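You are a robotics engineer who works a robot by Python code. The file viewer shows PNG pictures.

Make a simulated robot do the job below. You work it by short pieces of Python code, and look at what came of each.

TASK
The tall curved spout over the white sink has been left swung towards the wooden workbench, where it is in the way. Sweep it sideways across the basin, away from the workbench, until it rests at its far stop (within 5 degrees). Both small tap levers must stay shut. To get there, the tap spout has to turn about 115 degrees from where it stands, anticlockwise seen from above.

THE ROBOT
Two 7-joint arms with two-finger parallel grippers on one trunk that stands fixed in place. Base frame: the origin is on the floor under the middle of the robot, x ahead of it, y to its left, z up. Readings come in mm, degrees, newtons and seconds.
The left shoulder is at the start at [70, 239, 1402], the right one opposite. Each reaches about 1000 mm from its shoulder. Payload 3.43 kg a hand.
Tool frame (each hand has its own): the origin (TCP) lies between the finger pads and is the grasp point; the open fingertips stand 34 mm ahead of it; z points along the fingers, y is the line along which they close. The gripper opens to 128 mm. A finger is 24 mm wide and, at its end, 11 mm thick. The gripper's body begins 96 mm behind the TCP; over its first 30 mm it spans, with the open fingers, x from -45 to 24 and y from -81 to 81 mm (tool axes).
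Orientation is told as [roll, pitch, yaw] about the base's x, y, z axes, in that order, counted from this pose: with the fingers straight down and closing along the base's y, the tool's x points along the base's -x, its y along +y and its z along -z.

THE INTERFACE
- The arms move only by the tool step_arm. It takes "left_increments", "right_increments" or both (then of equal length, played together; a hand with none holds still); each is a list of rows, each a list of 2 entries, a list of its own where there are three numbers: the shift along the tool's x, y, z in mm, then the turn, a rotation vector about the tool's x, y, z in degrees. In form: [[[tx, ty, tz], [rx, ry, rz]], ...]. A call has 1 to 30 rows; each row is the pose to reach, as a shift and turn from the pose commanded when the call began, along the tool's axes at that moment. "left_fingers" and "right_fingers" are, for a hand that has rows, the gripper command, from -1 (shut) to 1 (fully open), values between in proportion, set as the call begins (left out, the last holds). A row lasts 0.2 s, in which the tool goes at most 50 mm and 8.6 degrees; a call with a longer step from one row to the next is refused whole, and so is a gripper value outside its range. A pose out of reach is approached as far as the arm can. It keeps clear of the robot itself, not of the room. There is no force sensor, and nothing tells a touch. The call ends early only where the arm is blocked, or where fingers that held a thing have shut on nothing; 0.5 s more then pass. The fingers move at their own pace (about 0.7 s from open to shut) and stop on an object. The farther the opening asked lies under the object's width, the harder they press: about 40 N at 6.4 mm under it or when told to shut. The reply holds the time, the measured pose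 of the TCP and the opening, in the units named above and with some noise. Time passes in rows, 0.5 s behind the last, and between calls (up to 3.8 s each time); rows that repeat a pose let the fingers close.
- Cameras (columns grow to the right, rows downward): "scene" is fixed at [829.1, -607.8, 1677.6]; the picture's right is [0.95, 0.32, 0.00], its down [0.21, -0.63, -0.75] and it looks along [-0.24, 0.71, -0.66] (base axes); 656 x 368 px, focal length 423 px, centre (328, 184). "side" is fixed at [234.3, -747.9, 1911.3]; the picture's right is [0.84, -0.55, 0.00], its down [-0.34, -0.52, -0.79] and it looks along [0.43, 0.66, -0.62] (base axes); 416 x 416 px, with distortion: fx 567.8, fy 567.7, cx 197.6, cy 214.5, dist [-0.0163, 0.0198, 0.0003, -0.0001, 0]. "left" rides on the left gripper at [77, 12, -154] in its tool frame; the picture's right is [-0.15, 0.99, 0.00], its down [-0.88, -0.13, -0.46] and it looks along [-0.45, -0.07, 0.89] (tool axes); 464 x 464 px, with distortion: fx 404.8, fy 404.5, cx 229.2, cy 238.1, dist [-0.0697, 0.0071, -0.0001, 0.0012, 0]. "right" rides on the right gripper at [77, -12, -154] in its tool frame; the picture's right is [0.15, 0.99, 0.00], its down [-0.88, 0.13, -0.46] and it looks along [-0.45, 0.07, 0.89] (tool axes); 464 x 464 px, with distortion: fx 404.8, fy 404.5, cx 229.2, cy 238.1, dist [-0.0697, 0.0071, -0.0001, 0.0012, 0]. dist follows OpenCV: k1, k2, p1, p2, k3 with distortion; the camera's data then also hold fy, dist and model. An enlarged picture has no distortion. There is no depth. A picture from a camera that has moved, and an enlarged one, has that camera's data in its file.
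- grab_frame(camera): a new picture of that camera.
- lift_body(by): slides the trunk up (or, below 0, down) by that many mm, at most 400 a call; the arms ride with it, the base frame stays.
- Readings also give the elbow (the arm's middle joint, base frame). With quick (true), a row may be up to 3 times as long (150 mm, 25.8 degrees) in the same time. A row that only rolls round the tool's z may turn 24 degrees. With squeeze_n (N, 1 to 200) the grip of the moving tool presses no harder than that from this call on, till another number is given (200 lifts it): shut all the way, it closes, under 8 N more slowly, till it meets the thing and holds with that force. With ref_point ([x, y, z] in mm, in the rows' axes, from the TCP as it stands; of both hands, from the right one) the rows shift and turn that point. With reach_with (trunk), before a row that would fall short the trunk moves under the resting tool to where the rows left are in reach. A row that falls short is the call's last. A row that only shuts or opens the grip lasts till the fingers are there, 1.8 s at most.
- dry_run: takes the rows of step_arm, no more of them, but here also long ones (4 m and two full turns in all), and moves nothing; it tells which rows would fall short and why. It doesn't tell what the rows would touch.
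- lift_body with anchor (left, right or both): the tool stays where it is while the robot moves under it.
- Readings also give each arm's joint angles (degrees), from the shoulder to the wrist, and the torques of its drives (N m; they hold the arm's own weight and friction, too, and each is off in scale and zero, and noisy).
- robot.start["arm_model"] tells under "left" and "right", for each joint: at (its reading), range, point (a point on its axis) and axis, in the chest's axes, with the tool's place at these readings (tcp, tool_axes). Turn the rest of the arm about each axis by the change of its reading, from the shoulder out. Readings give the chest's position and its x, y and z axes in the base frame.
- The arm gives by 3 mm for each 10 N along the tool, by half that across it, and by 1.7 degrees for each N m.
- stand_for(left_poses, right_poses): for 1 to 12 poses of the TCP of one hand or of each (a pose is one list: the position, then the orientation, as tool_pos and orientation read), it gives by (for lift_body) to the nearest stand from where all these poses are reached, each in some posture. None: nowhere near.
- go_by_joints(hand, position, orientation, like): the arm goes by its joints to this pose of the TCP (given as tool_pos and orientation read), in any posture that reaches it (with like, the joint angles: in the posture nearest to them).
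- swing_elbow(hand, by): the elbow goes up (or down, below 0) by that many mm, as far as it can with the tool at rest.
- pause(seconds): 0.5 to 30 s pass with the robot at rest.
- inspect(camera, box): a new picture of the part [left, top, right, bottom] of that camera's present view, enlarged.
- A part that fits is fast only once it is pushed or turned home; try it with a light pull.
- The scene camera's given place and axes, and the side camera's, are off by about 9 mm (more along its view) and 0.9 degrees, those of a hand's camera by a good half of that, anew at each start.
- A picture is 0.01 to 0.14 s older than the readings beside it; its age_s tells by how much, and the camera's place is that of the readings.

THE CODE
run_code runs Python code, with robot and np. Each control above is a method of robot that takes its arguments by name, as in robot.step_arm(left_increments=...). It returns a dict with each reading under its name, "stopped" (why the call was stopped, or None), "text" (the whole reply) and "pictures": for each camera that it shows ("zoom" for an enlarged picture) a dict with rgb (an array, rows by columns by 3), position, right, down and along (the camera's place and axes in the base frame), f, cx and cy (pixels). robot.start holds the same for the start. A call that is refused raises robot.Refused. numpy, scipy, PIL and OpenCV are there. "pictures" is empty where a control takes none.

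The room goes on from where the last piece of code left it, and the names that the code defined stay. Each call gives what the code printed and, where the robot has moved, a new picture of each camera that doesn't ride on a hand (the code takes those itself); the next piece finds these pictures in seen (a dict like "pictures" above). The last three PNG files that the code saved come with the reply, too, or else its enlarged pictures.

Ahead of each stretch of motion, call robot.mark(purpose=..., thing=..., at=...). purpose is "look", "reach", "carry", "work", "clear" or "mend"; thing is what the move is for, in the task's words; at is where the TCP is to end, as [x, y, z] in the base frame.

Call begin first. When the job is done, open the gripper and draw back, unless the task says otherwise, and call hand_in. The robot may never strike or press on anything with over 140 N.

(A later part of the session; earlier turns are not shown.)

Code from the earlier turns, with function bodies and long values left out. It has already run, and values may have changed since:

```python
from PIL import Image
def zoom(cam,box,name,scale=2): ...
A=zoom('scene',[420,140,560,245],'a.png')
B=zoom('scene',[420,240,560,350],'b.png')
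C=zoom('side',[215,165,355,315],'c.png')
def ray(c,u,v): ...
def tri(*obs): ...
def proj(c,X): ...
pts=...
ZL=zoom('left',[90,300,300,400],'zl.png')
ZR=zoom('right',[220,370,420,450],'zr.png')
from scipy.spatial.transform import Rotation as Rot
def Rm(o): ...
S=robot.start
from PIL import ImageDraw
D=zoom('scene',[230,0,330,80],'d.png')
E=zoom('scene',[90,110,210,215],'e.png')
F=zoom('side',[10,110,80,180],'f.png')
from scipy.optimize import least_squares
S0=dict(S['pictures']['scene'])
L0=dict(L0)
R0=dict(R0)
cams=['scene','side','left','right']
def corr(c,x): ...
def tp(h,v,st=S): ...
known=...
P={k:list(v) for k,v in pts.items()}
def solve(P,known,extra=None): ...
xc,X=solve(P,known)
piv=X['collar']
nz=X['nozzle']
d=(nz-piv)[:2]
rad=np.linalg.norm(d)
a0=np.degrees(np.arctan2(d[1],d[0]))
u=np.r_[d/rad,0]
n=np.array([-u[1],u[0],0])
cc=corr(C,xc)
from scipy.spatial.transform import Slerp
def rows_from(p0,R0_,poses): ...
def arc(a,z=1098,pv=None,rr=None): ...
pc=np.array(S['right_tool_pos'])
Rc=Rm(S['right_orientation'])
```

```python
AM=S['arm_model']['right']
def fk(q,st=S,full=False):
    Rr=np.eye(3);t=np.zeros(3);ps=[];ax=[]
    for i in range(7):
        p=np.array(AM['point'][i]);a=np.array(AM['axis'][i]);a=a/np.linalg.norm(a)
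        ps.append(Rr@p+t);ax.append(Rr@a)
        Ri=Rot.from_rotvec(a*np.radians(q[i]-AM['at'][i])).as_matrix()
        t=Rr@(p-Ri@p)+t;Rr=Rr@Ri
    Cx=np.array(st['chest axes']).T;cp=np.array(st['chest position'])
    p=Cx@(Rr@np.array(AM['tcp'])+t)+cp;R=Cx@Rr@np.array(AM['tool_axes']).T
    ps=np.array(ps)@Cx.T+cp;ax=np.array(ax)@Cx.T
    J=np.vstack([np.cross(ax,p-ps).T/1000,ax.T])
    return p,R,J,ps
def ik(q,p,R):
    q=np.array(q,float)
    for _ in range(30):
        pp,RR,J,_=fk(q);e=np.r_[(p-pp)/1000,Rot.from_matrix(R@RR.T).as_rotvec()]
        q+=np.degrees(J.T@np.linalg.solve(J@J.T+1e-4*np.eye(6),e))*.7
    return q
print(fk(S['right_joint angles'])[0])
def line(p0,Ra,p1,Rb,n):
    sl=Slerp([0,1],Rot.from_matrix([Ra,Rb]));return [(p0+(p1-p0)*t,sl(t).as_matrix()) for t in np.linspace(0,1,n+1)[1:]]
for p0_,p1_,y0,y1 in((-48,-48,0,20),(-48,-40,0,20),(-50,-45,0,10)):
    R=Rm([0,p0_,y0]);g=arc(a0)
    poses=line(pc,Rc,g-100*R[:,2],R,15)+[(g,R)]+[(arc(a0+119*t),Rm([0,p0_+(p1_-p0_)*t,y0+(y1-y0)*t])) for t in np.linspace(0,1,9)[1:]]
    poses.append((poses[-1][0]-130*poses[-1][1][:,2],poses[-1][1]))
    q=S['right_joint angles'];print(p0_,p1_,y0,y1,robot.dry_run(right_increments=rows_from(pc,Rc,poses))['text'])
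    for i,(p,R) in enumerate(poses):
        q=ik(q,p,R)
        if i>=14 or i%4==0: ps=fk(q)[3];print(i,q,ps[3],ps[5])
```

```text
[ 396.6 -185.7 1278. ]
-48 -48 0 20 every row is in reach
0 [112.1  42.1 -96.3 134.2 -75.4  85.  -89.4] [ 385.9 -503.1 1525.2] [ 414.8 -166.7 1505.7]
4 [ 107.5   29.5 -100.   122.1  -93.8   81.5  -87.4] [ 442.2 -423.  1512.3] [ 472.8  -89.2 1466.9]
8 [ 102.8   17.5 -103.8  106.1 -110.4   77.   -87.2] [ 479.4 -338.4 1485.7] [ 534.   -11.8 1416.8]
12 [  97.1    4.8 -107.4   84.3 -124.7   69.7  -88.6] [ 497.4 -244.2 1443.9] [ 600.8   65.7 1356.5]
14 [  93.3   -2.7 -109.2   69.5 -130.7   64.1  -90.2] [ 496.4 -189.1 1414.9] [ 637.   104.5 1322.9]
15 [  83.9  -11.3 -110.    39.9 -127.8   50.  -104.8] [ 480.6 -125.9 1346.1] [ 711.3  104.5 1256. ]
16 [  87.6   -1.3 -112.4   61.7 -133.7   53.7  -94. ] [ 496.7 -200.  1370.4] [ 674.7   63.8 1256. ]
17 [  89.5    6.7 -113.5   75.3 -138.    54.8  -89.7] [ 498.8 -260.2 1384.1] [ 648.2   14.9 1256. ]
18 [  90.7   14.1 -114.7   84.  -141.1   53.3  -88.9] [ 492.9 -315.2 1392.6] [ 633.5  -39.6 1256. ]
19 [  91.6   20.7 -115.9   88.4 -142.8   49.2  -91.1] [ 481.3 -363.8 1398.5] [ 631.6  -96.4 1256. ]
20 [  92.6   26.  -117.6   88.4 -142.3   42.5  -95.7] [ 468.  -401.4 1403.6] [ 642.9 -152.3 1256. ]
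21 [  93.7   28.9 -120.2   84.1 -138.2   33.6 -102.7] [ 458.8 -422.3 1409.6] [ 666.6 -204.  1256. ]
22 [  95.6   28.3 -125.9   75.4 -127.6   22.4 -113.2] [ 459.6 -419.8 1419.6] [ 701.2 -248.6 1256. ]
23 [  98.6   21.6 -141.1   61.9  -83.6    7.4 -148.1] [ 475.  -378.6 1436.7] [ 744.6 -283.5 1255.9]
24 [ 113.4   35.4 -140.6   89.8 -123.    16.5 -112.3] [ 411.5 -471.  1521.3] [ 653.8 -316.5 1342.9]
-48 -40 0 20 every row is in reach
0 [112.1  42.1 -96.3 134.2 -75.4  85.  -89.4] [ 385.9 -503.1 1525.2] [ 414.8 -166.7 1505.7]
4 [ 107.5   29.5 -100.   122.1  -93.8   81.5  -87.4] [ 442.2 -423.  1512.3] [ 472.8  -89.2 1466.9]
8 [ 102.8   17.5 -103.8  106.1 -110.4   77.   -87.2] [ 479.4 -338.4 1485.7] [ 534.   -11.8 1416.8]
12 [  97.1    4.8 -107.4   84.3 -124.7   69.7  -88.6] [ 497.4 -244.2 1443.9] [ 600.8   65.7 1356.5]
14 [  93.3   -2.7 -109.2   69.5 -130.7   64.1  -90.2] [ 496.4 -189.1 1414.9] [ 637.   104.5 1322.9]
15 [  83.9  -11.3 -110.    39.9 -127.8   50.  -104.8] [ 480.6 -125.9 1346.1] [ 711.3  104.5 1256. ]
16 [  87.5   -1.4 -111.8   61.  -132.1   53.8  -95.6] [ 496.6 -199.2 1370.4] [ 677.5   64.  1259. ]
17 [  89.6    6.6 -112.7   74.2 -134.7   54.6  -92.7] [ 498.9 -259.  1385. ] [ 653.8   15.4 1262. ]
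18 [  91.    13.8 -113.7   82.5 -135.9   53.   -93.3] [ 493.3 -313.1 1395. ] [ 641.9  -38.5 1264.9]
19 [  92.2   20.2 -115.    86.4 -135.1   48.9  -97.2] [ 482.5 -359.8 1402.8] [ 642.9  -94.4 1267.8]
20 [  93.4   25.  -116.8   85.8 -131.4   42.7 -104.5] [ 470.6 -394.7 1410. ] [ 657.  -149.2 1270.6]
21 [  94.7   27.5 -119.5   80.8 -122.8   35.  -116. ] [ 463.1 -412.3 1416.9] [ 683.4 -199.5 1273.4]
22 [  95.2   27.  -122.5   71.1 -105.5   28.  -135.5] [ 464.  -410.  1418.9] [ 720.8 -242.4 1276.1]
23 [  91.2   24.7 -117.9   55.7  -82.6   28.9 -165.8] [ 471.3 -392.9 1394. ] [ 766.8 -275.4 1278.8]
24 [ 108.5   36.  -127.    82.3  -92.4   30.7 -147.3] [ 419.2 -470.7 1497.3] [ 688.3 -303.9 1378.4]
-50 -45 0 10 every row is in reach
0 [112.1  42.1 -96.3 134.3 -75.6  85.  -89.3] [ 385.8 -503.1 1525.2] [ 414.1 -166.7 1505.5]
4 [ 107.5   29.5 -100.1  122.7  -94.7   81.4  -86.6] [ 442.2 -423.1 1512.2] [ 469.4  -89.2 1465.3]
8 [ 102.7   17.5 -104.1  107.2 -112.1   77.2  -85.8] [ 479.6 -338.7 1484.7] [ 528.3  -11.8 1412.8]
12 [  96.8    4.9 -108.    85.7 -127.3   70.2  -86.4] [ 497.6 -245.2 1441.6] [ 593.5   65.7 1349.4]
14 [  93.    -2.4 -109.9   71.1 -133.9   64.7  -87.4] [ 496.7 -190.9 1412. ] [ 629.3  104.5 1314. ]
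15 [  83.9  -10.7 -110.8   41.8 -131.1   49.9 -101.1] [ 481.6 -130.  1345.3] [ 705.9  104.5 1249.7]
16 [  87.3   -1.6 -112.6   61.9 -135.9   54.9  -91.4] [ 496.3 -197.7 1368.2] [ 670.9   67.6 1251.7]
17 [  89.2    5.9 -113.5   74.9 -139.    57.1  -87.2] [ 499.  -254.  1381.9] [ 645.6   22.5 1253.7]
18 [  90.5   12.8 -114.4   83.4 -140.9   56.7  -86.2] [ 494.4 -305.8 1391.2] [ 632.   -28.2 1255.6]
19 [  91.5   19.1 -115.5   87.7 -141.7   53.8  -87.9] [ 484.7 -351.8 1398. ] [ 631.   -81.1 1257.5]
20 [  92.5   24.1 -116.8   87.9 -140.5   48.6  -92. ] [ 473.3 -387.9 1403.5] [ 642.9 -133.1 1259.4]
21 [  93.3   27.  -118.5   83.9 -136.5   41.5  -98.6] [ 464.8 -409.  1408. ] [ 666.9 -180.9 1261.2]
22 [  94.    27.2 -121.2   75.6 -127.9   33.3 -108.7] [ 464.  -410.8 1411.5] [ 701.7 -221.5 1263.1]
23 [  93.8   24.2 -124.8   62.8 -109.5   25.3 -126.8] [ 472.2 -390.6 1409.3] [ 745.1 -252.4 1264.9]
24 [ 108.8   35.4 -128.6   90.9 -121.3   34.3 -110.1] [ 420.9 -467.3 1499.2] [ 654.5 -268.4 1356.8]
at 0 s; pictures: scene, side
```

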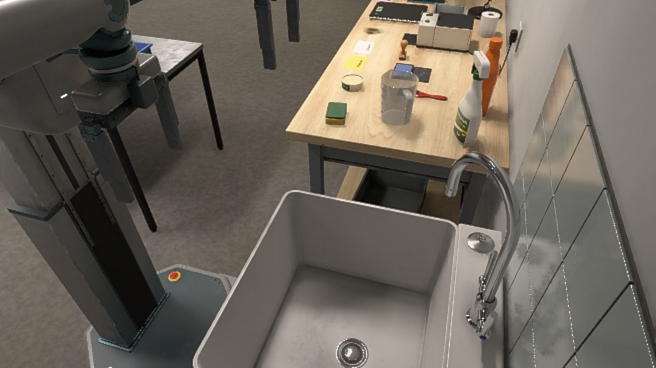

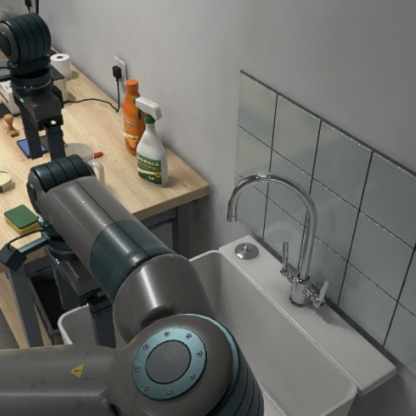

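```python
cur={'p':np.array(S['right_tool_pos']),'R':Rm(S['right_orientation'])}
log=[]
def go(poses,**kw):
    o=robot.step_arm(right_increments=rows_from(cur['p'],cur['R'],poses),**kw)
    cur['p'],cur['R']=poses[-1];log.append(o)
    print('stopped',o['stopped']);print('cmd',cur['p'],'got',o['right_tool_pos'],o['right_orientation'],'open',o['right_opening'])
    print('q',o['right_joint angles'],'tau',o['right_joint torques'],'chest',o['chest position'])
    return o
Rg=Rm([0,-47,4]);g=arc(a0);pre=g-110*Rg[:,2]
p0=cur['p'];c1=pre-120*np.array([Rg[0,2],Rg[1,2]+.35,Rg[2,2]*.6])+np.array([0,-50,0])
sl=Slerp([0,1],Rot.from_matrix([cur['R'],Rg]))
N=18;ts=np.linspace(0,1,N+1)[1:];ts=.5*ts+.5*(3*ts**2-2*ts**3)
tt=np.linspace(0,1,400);cv=np.array([(1-t)**2*p0+2*t*(1-t)*c1+t*t*pre for t in tt]);s=np.r_[0,np.cumsum(np.linalg.norm(np.diff(cv,axis=0),axis=1))]
poses=[(np.array([np.interp(t*s[-1],s,cv[:,i]) for i in range(3)]),sl(min(t,1)).as_matrix()) for t in ts]
dr=robot.dry_run(right_increments=rows_from(cur['p'],cur['R'],poses+[(g,Rg)]+[(arc(a0+120*t),Rm([0,-47,4+7*t])) for t in np.linspace(0,1,9)[1:]]))['text'];print(dr,s[-1])
if dr.startswith('every'):
    robot.mark(purpose='reach',thing='tap spout',at=pre.tolist())
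    o1=go(poses,right_fingers=0.15)
    H1=dict(robot.grab_frame(camera='right')['pictures']['right']);H1['cam']='right'
    Image.fromarray(H1['rgb']).resize((928,928),Image.LANCZOS).save('h1.png')
```

```text
every row is in reach 508.88401284077355
stopped None
cmd [ 806.4   98.9 1173. ] got [806.6, 99.8, 1173.6] [0.1, -46.8, 3.8] open 73.6
q [94.0, 0.8, -106.9, 74.8, -130.5, 64.0, -93.2] tau [28.49, 0.27, 8.54, -1.09, -0.47, 0.21, -0.13] chest [6.1, 0.9, 1401.7]
at 5 s; pictures: scene, side, h1.png
```

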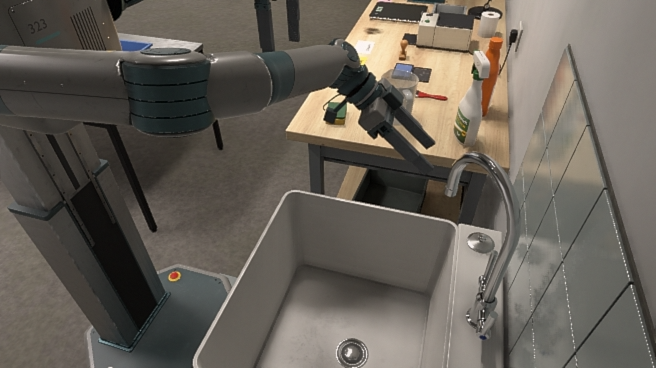

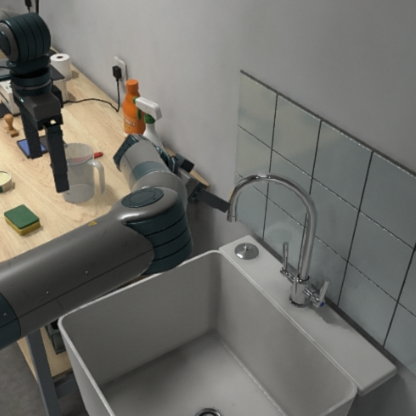

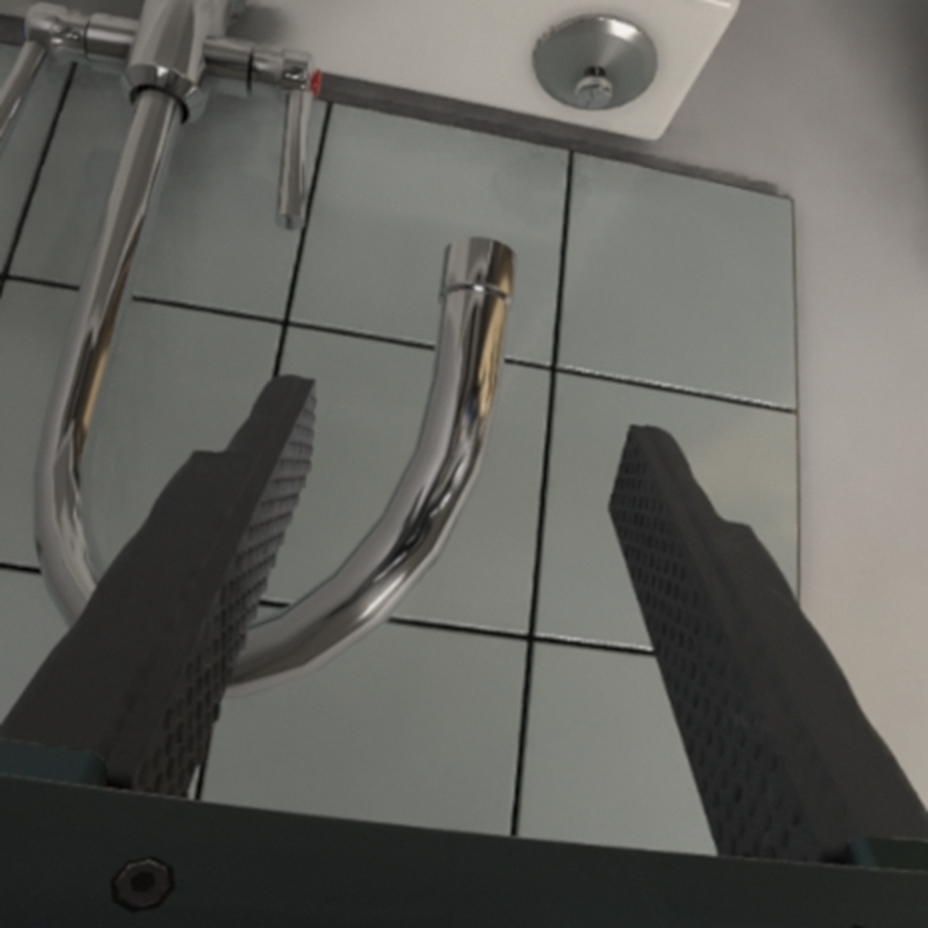

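```python
for k in('nozzle','collar','leverL','plug','cornerback','plugbase'):print(k,(proj(corr(H1,xc),X[k])[0]+.5)*2-.5)
G=zoom('scene',[390,120,490,205],'g.png');G['cam']='scene'
Hs=zoom('side',[180,165,260,235],'hs.png');Hs['cam']='side'
for c,n in((G,'g'),(Hs,'hs')):
    im=Image.fromarray(np.clip(255*(c['rgb']/255.)**.7,0,255).astype('uint8'));d=ImageDraw.Draw(im);w=o1['right_opening']/2
    for s_ in(-1,1):
        uv=proj(corr(c,xc),np.array([tp('right',[x,s_*y,34],o1) for x,y in((-12,w),(12,w),(12,w+11),(-12,w+11))]));print(n,s_,uv.round().tolist())
        d.polygon([tuple(q) for q in uv],outline=(255,0,0))
    im.save(n+'.png')
```

```text
nozzle [475.2 245.7]
collar [154.6 102.1]
leverL [283.5 217.4]
plug [585.3  92.1]
cornerback [647.2 140.2]
plugbase [585.2  63.7]
g.png (736, 1312, 3) 3659.0 -313.3 554.7
hs.png (832, 832, 3) 5902.8 183.3 567.1
g -1 [[608.0, 398.0], [524.0, 447.0], [521.0, 477.0], [606.0, 428.0]]
g 1 [[621.0, 209.0], [541.0, 259.0], [544.0, 232.0], [622.0, 183.0]]
hs -1 [[497.0, 433.0], [435.0, 525.0], [467.0, 551.0], [530.0, 458.0]]
hs 1 [[288.0, 274.0], [228.0, 363.0], [199.0, 340.0], [258.0, 251.0]]
at 5 s; pictures: g.png, hs.png
```

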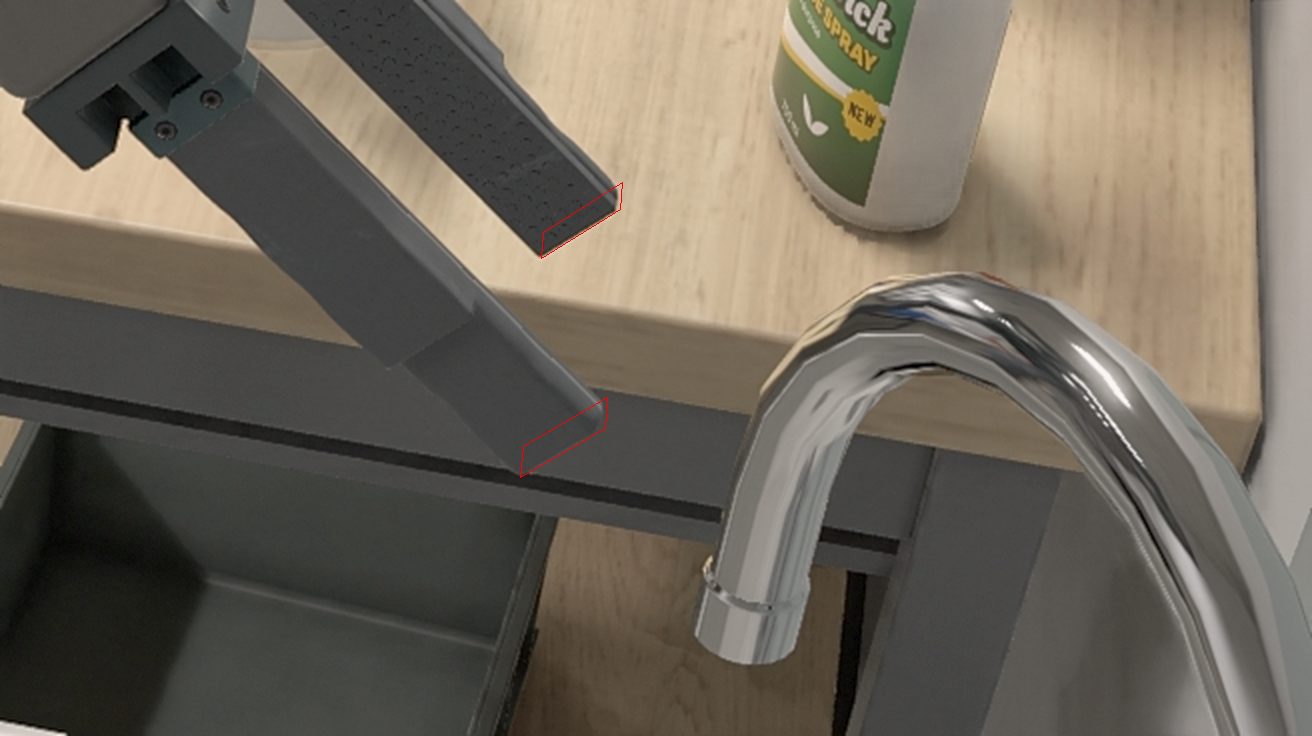

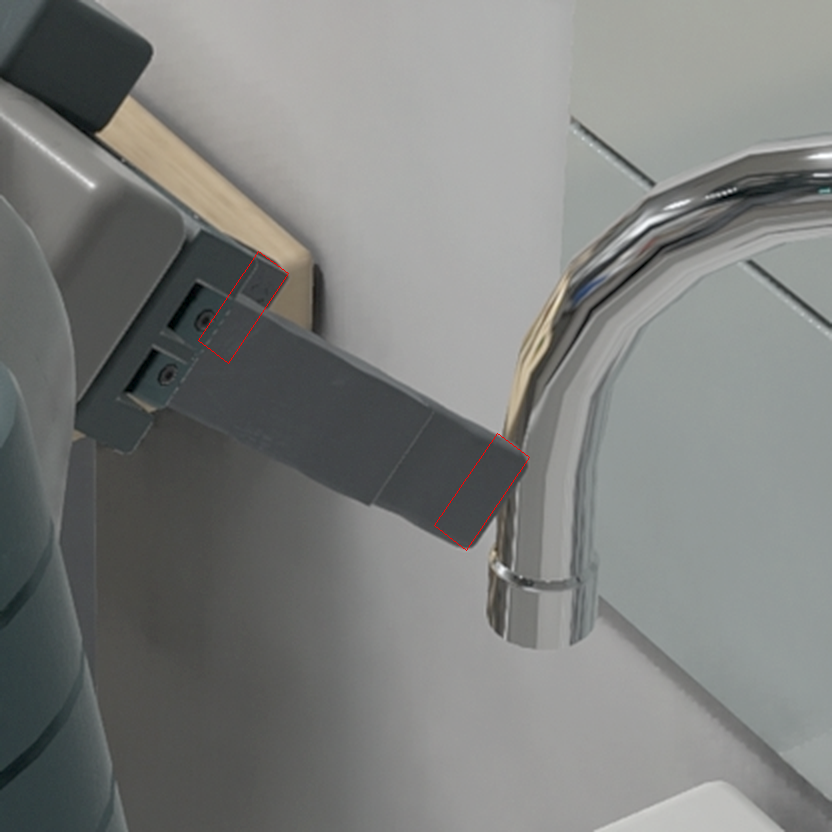

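```python
h=lambda u,v:(H1,(u+.5)/2-.5,(v+.5)/2-.5)
P2={k:list(v) for k,v in P.items()}
P2['nozzle'].append(h(481,250));P2['collar'].append(h(160,105));P2['leverL'].append(h(290,220));P2['plug'].append(h(593,92));P2['cornerback'].append(h(658,140));P2['plugbase'].append(h(594,62))
known2=known+[(tp('right',[12,w,34],o1),(G,541,257)),(tp('right',[-12,w,34],o1),(G,619,207)),(tp('right',[-12,w,34],o1),(Hs,288,274)),(tp('right',[12,-w-11,34],o1),(Hs,467,551))]
xc,X=solve(P2,known2)
piv=(X['collar']+X['base'])/2;nz=X['nozzle'];d=(nz-piv)[:2];rad=np.linalg.norm(d);a0=np.degrees(np.arctan2(d[1],d[0]));print(piv,rad,a0)
```

```text
cost 19.351317270510826 max 2.6509861705284075
[[ 5.7 -4.1 -8.7 -0.2  0.8  1.6]
 [ 0.9 -0.9 -5.8  0.2 -0.1 -0.4]
 [ 1.7  0.3  3.2 -0.   0.2 -0.2]
 [-2.7 -4.7  5.2  0.3 -0.2 -0.3]]
nozzle [ 886.9  104.8 1062.8] [1.2 2.  1.9]
collar [995.6 -51.9 942.3] [1.4 1.7 2.3]
leverL [994.8  23.3 995.8] [1.4 1.9 2.1]
leverR [ 995.5 -126.2  995.7] [1.5 1.8 2.2]
blue [ 995.1 -125.1  911.2] [2.  2.7 4. ]
plug [991.8 168.8 882.6] [1.7 2.3 2.6]
cornerback [1045.1  226.6  857.2] [1.9 2.7 2.7]
cornerfront [935.7 226.2 856.8] [2.3 3.1 2.9]
drain [719.2 -51.2 552.5] [2.4 2.9 6.2]
base [995.3 -51.5 863.2] [1.4 1.8 2.7]
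plugbase [992.7 168.  861.2] [1.7 2.3 2.6]
[995.5 -51.7 902.8] 190.43753912156347 124.75570425744787
at 5 s; pictures: none, as the robot has not moved
```

```python
g=arc(a0,1100)
robot.mark(purpose='reach',thing='tap spout',at=g.tolist())
p0=cur['p'];o2=go([(p0+(g-p0)*t,Rg) for t in(.14,.36,.6,.8,.94,1)])
o3=go([(g,Rg)],right_fingers=-1,squeeze_n=15)
H2=dict(robot.grab_frame(camera='right')['pictures']['right']);H2['cam']='right'
Image.fromarray(H2['rgb']).resize((928,928),Image.LANCZOS).save('h2.png')
_=zoom('scene',[400,130,540,235],'g.png')
```

```text
stopped None
cmd [ 886.9  104.8 1100. ] got [888.3, 104.9, 1099.9] [0.1, -47.0, 3.7] open 73.6
q [84.7, -8.3, -108.2, 44.8, -128.0, 49.4, -107.3] tau [28.77, -1.37, 5.35, -1.12, -0.53, -0.19, -0.29] chest [6.2, 1.2, 1401.7]
stopped None
cmd [ 886.9  104.8 1100. ] got [887.5, 106.0, 1099.9] [0.1, -46.8, 3.8] open 23.4
q [84.7, -8.4, -108.2, 44.6, -127.7, 49.3, -107.6] tau [31.31, -0.41, 5.82, -0.9, -0.85, 0.01, -0.21] chest [8.0, 1.5, 1402.3]
g.png (736, 1312, 3) 2962.0 -338.9 379.1
at 11 s; pictures: scene, side, h2.png, g.png
```

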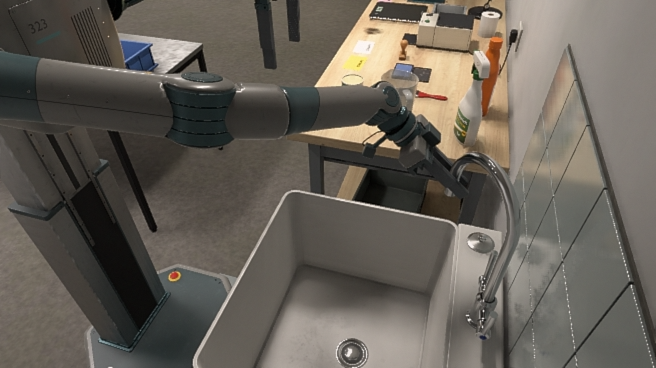

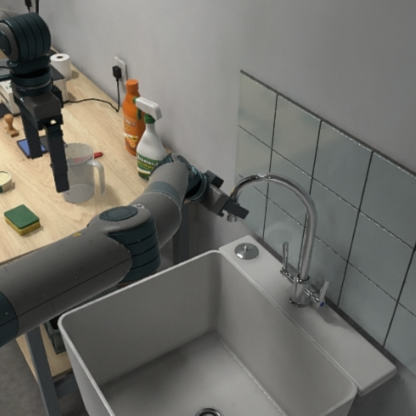

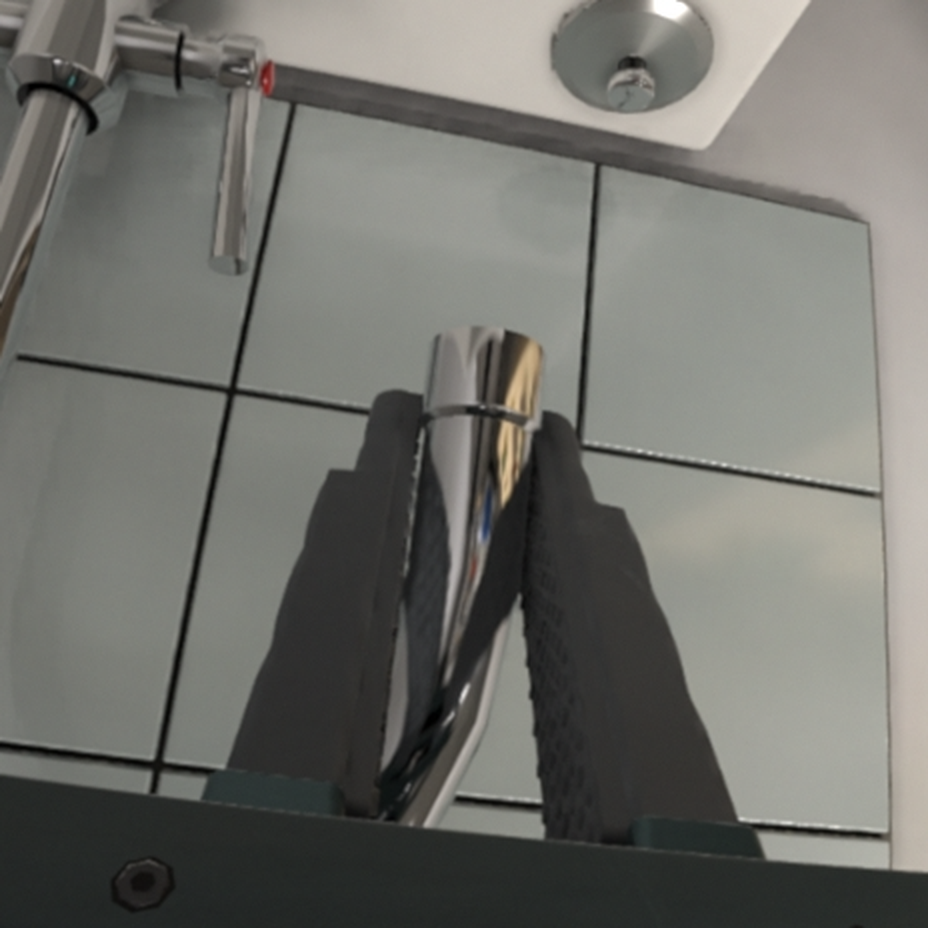

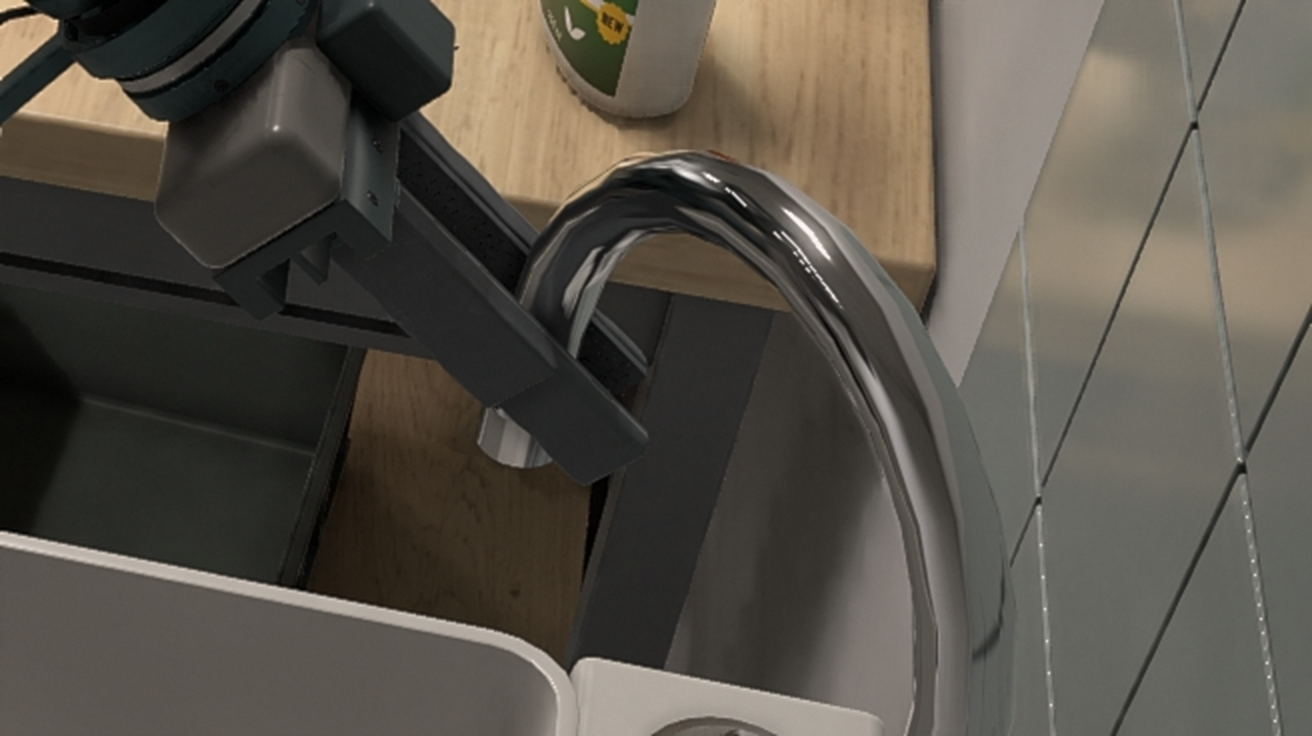

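```python
def sp(da): return (arc(a0+da,1100),Rm([0,-47,4+9*da/115]))
ts=np.linspace(0,1,27)[1:];ts=.35*ts+.65*(3*ts**2-2*ts**3)
poses=[sp(110*t) for t in ts]
dr=robot.dry_run(right_increments=rows_from(cur['p'],cur['R'],poses+[sp(115),sp(120)]))['text'];print(dr)
if dr.startswith('every'):
    robot.mark(purpose='work',thing='tap spout',at=sp(110)[0].tolist())
    o4=go(poses)
    H3=dict(robot.grab_frame(camera='right')['pictures']['right']);H3['cam']='right'
    Image.fromarray(H3['rgb']).resize((928,928),Image.LANCZOS).save('h2.png')
    def model(a):
        u=np.array([np.cos(np.radians(a)),np.sin(np.radians(a)),0]);b=np.r_[piv[:2],0];Z=np.array([0,0,1.])
        return np.array([b+Z*943]+[b+u*rad/2*(1-np.cos(t))+Z*(1113+rad/2*np.sin(t)) for t in np.linspace(0,np.pi,20)]+[b+u*rad+Z*nz[2]])
    def view(cam,box,n,das):
        c=zoom(cam,box,n);c['cam']=cam;im=Image.fromarray(c['rgb']);d=ImageDraw.Draw(im)
        for da in das:
            uv=proj(corr(c,xc),model(a0+da));d.line([tuple(q) for q in uv],fill=(255,0,0));print(da,uv[-1])
        im.save(n);return c
    V1=view('side',[225,190,375,340],'v1.png',[110]);V2=view('scene',[410,220,580,368],'v2.png',[110])
```

```text
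every row is in reach
stopped None
cmd [ 885.6 -207.2 1100. ] got [885.2, -209.2, 1099.5] [0.0, -47.0, 12.7] open 23.0
q [92.7, 29.1, -119.0, 73.3, -125.4, 28.8, -117.2] tau [30.31, -0.07, 9.4, -1.76, -0.33, -0.16, 0.05] chest [6.3, 0.2, 1400.6]
v1.png (832, 832, 3) 3141.8 -151.3 136.5
110 [525.4 606.7]
v2.png (736, 1312, 3) 2101.4 -173.9 -178.5
110 [349.7 486.2]
at 18 s; pictures: scene, side, h2.png, v1.png, v2.png
```

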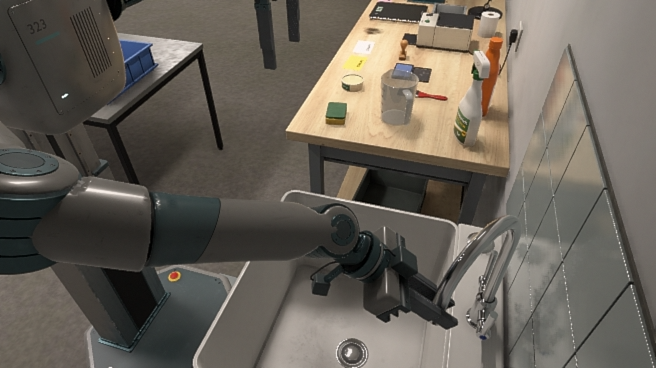

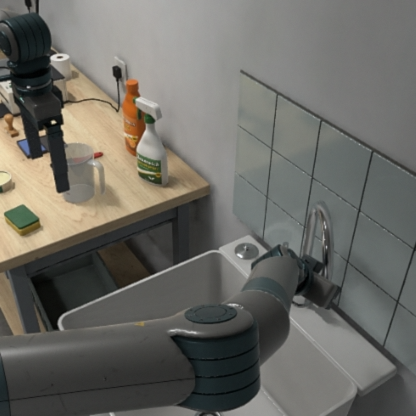

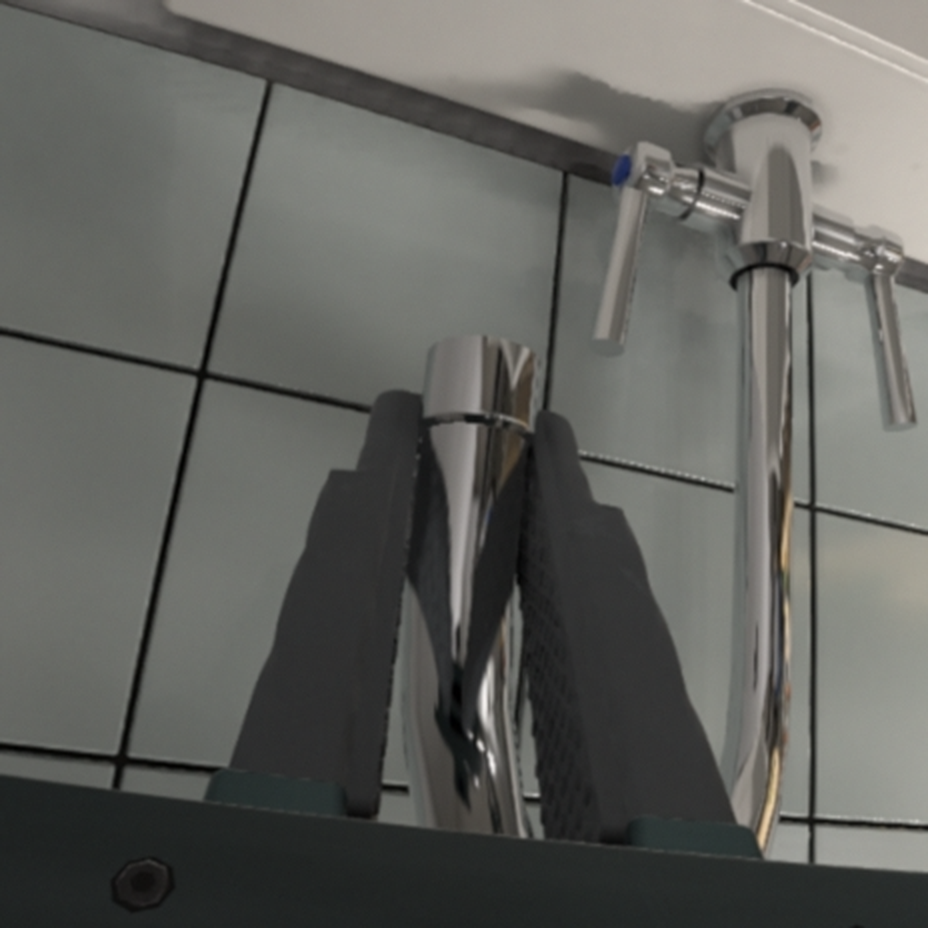

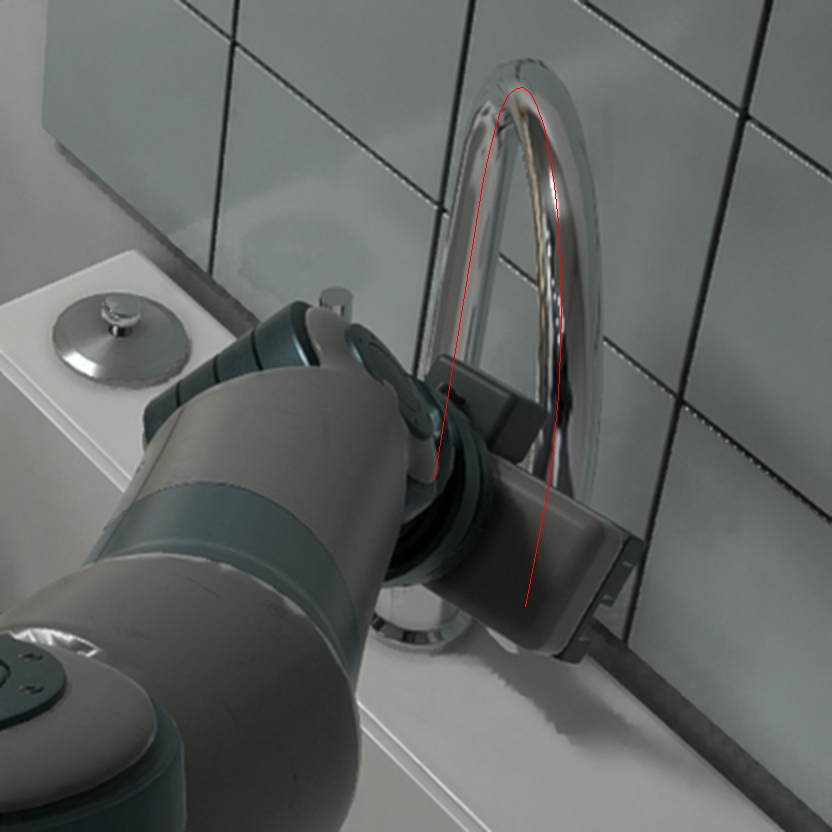

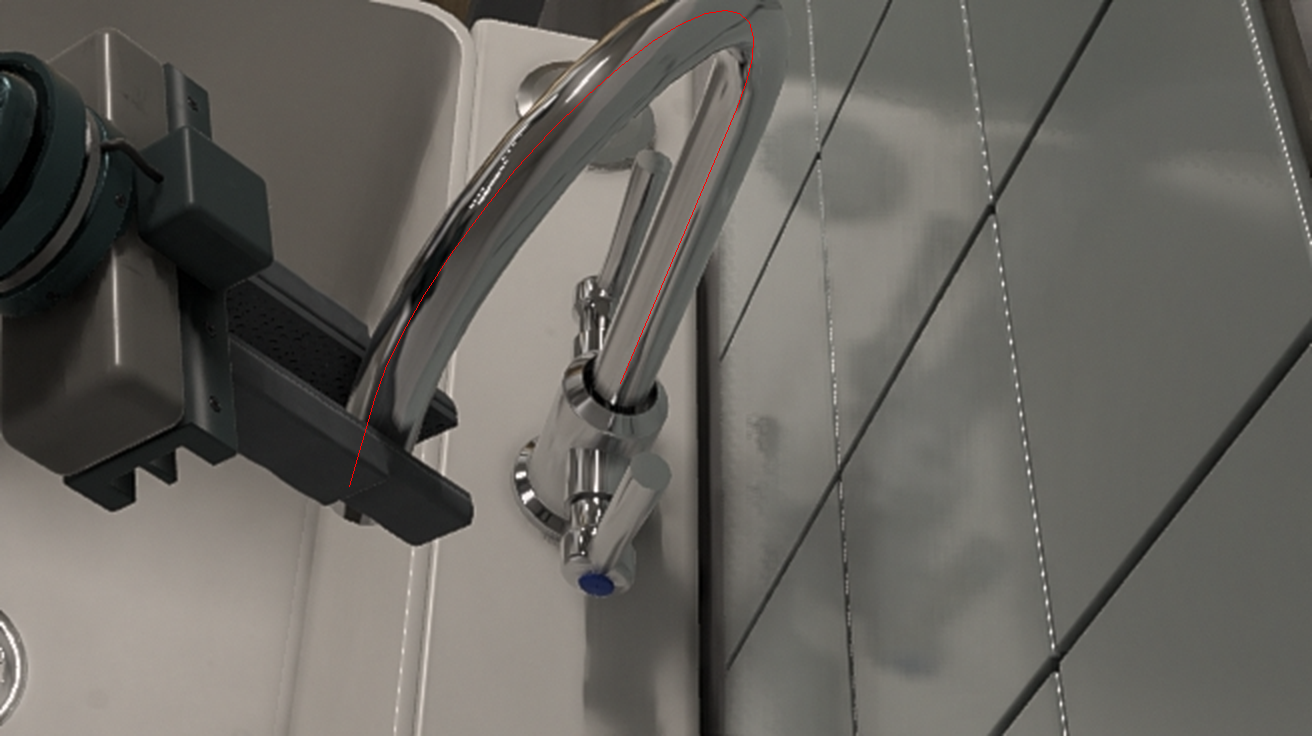

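```python
robot.mark(purpose='work',thing='tap spout',at=sp(116)[0].tolist())
o5=go([sp(a) for a in(111.2,112.7,114,115.1,116)])
H4=dict(robot.grab_frame(camera='right')['pictures']['right']);H4['cam']='right'
Image.fromarray(H4['rgb']).resize((928,928),Image.LANCZOS).save('h2.png')
V3=view('side',[225,190,375,340],'v1.png',[116]);V4=view('scene',[410,220,580,368],'v2.png',[116])
```

```text
stopped None
cmd [ 902.4 -217.8 1100. ] got [896.9, -215.3, 1101.3] [-0.3, -47.0, 13.5] open 23.2
q [92.8, 27.8, -120.5, 68.8, -119.5, 25.8, -122.9] tau [35.37, 3.52, 9.88, -7.69, -1.36, 0.1, 0.07] chest [2.9, 1.4, 1402.0]
v1.png (832, 832, 3) 3141.8 -151.3 136.5
116 [579.1 606.6]
v2.png (736, 1312, 3) 2101.4 -173.9 -178.5
116 [398.8 528. ]
at 19 s; pictures: scene, side, h2.png, v1.png, v2.png
```

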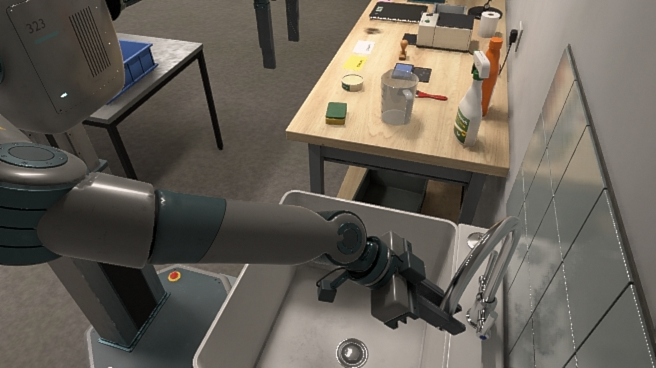

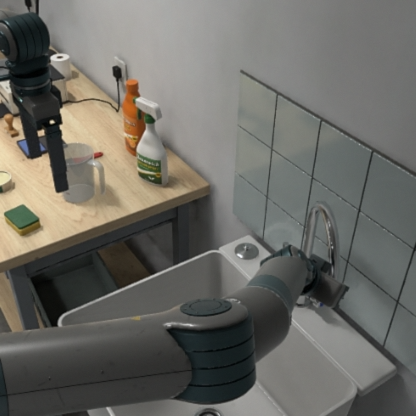

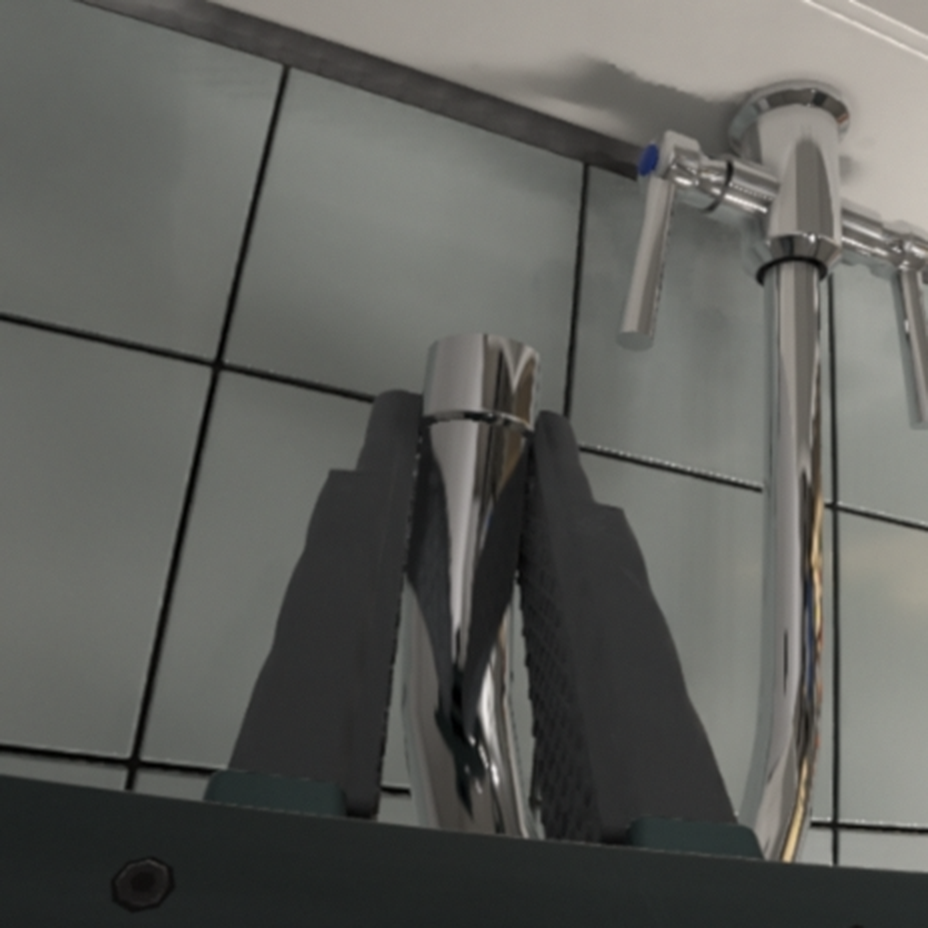

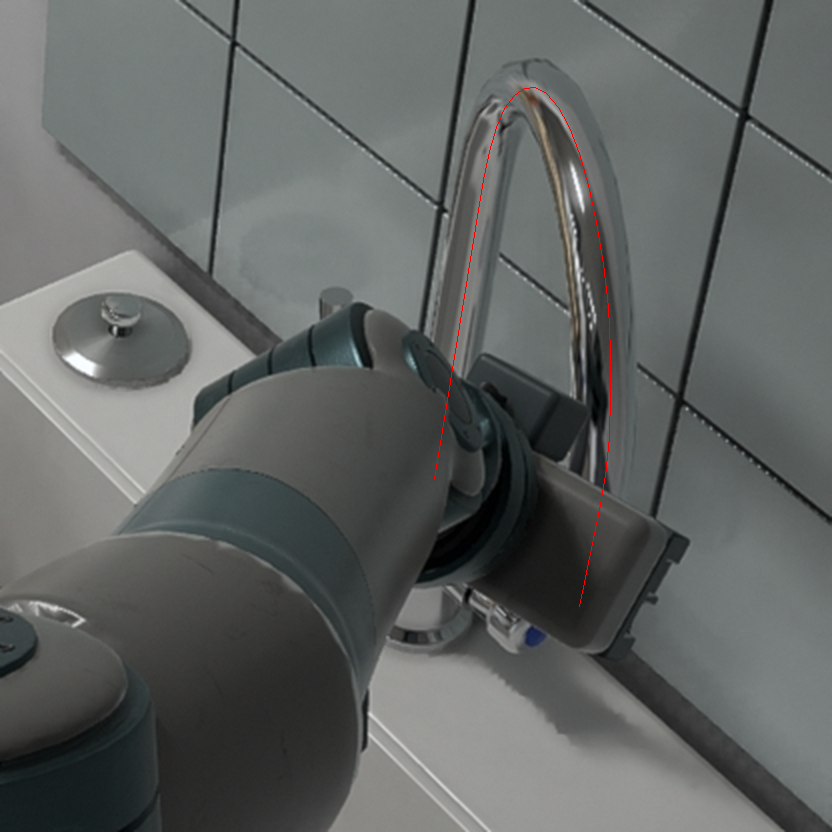

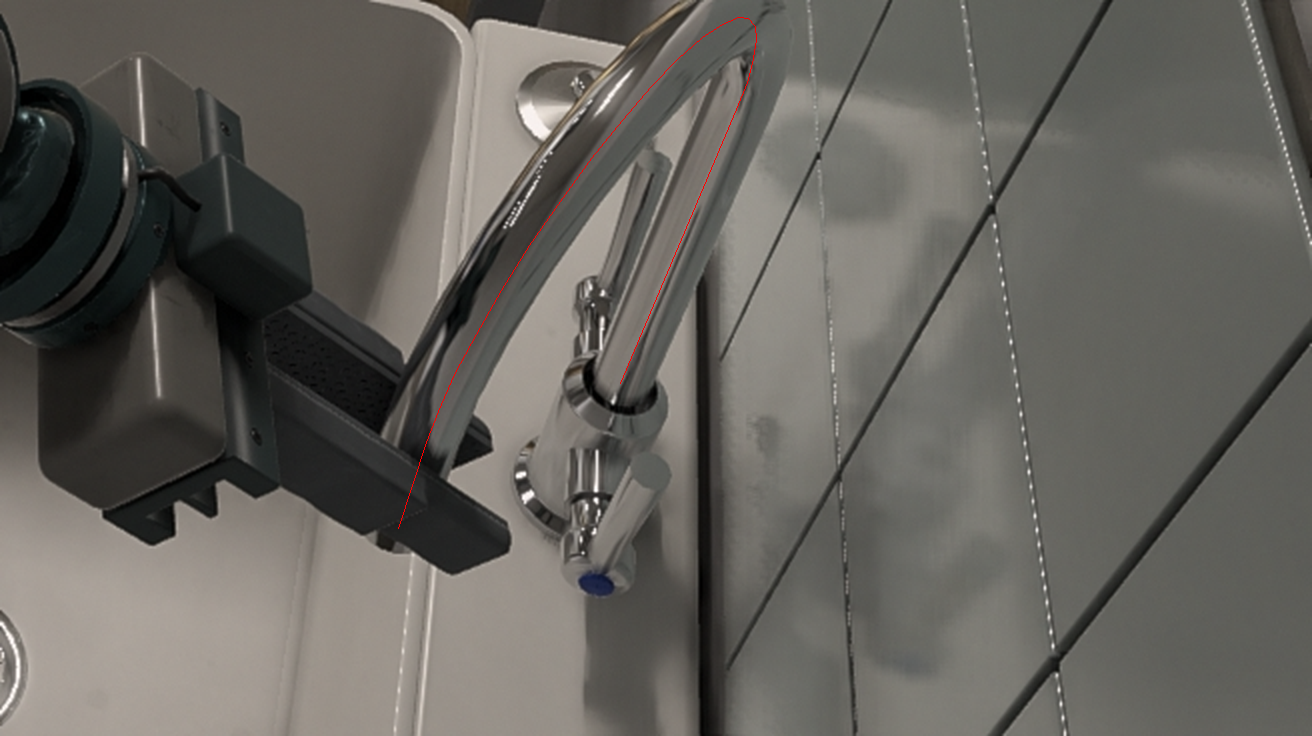

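```python
p0,Re=cur['p'],cur['R'];pe=p0-160*Re[:,2]
poses=[(p0+(pe-p0)*t,Re) for t in(.08,.24,.45,.66,.84,.95,1)]
dr=robot.dry_run(right_increments=rows_from(p0,Re,poses))['text'];print(dr)
if dr.startswith('every'):
    robot.mark(purpose='clear',thing='tap spout',at=pe.tolist())
    o6=go([(p0,Re)],right_fingers=1)
    if o6['right_opening']>60:o7=go(poses)
    V5=view('side',[225,190,375,340],'v1.png',[115]);V6=view('scene',[410,210,580,368],'v2.png',[115])
    for k in('leverL','leverR','plug'):print(k,proj(corr(V5,xc),X[k]),proj(corr(V6,xc),X[k]))
```

```text
every row is in reach
stopped None
cmd [ 902.4 -217.8 1100. ] got [902.8, -219.2, 1100.3] [0.2, -46.9, 12.9] open 127.9
q [92.9, 27.7, -120.7, 67.9, -117.5, 25.3, -124.6] tau [28.85, -0.49, 7.29, -1.02, -0.23, -0.22, -0.17] chest [6.8, 0.9, 1402.2]
stopped None
cmd [ 788.5 -244.3 1209.1] got [785.7, -243.4, 1210.9] [0.2, -46.9, 12.8] open 127.9
q [106.7, 43.8, -119.2, 100.2, -126.0, 40.3, -113.7] tau [23.02, -4.35, 9.81, -1.56, -0.28, -0.08, -0.05] chest [5.7, -1.2, 1402.2]
v1.png (832, 832, 3) 3141.8 -151.3 136.5
115 [570.2 606.9]
v2.png (736, 1312, 3) 1968.4 -121.5 -120.7
115 [406.9 534.7]
leverL [[335.9 296.1]] [[653.8 197.8]]
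leverR [[568.2 494.6]] [[651.3 487.2]]
plug [[121.3 308.6]] [[597.8 126.9]]
at 23 s; pictures: scene, side, v1.png, v2.png
```

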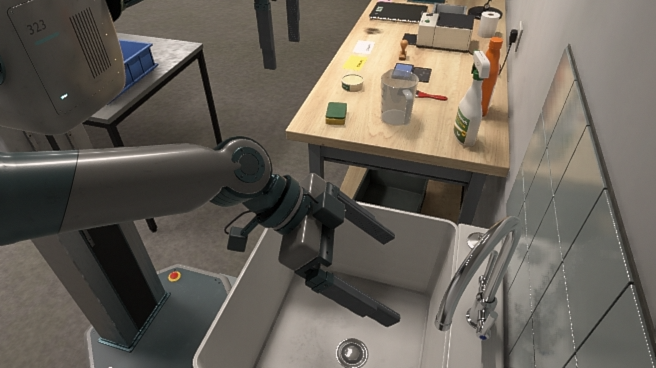

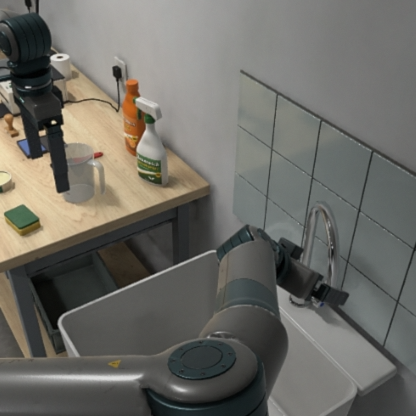

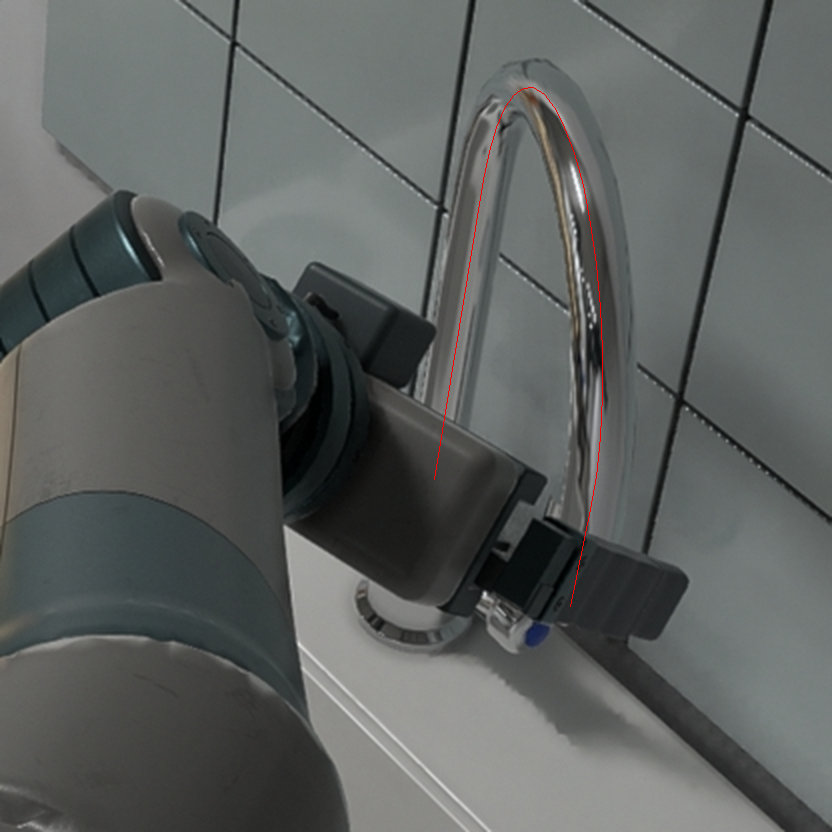

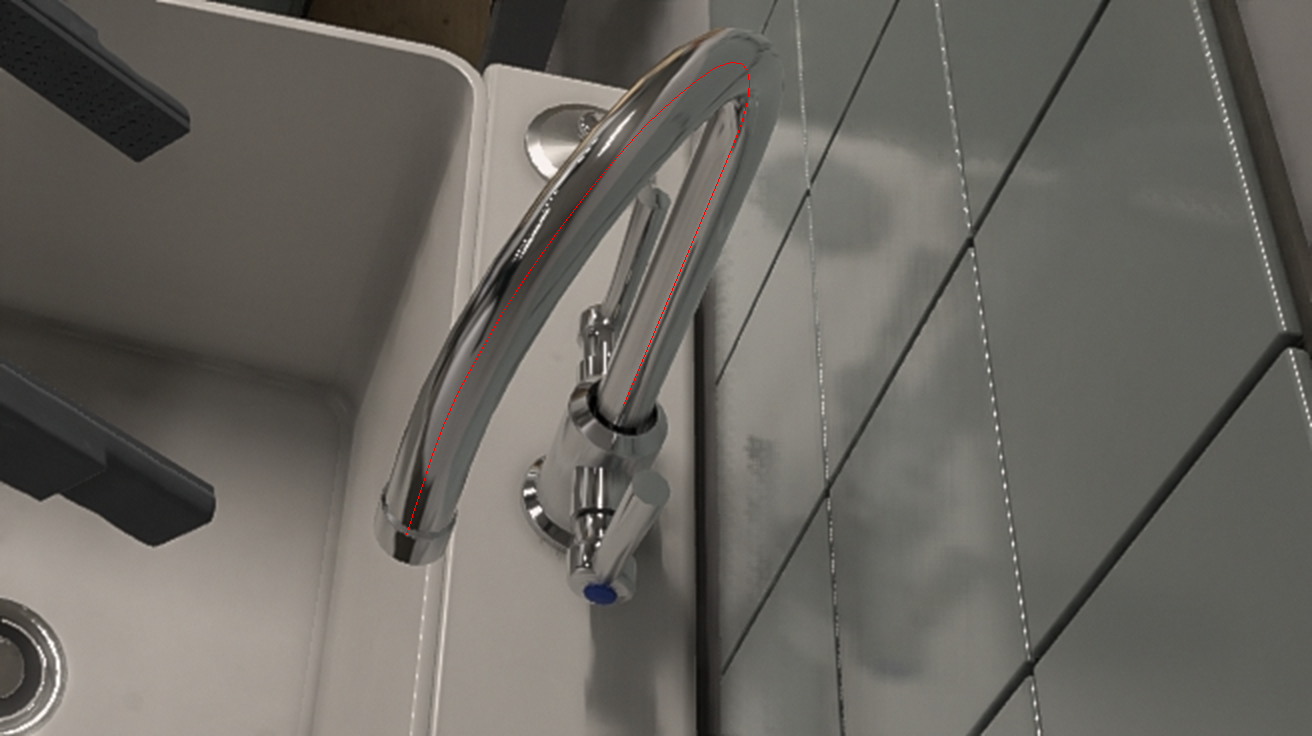

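Request:
hand_in()

```text
Handed in.
```

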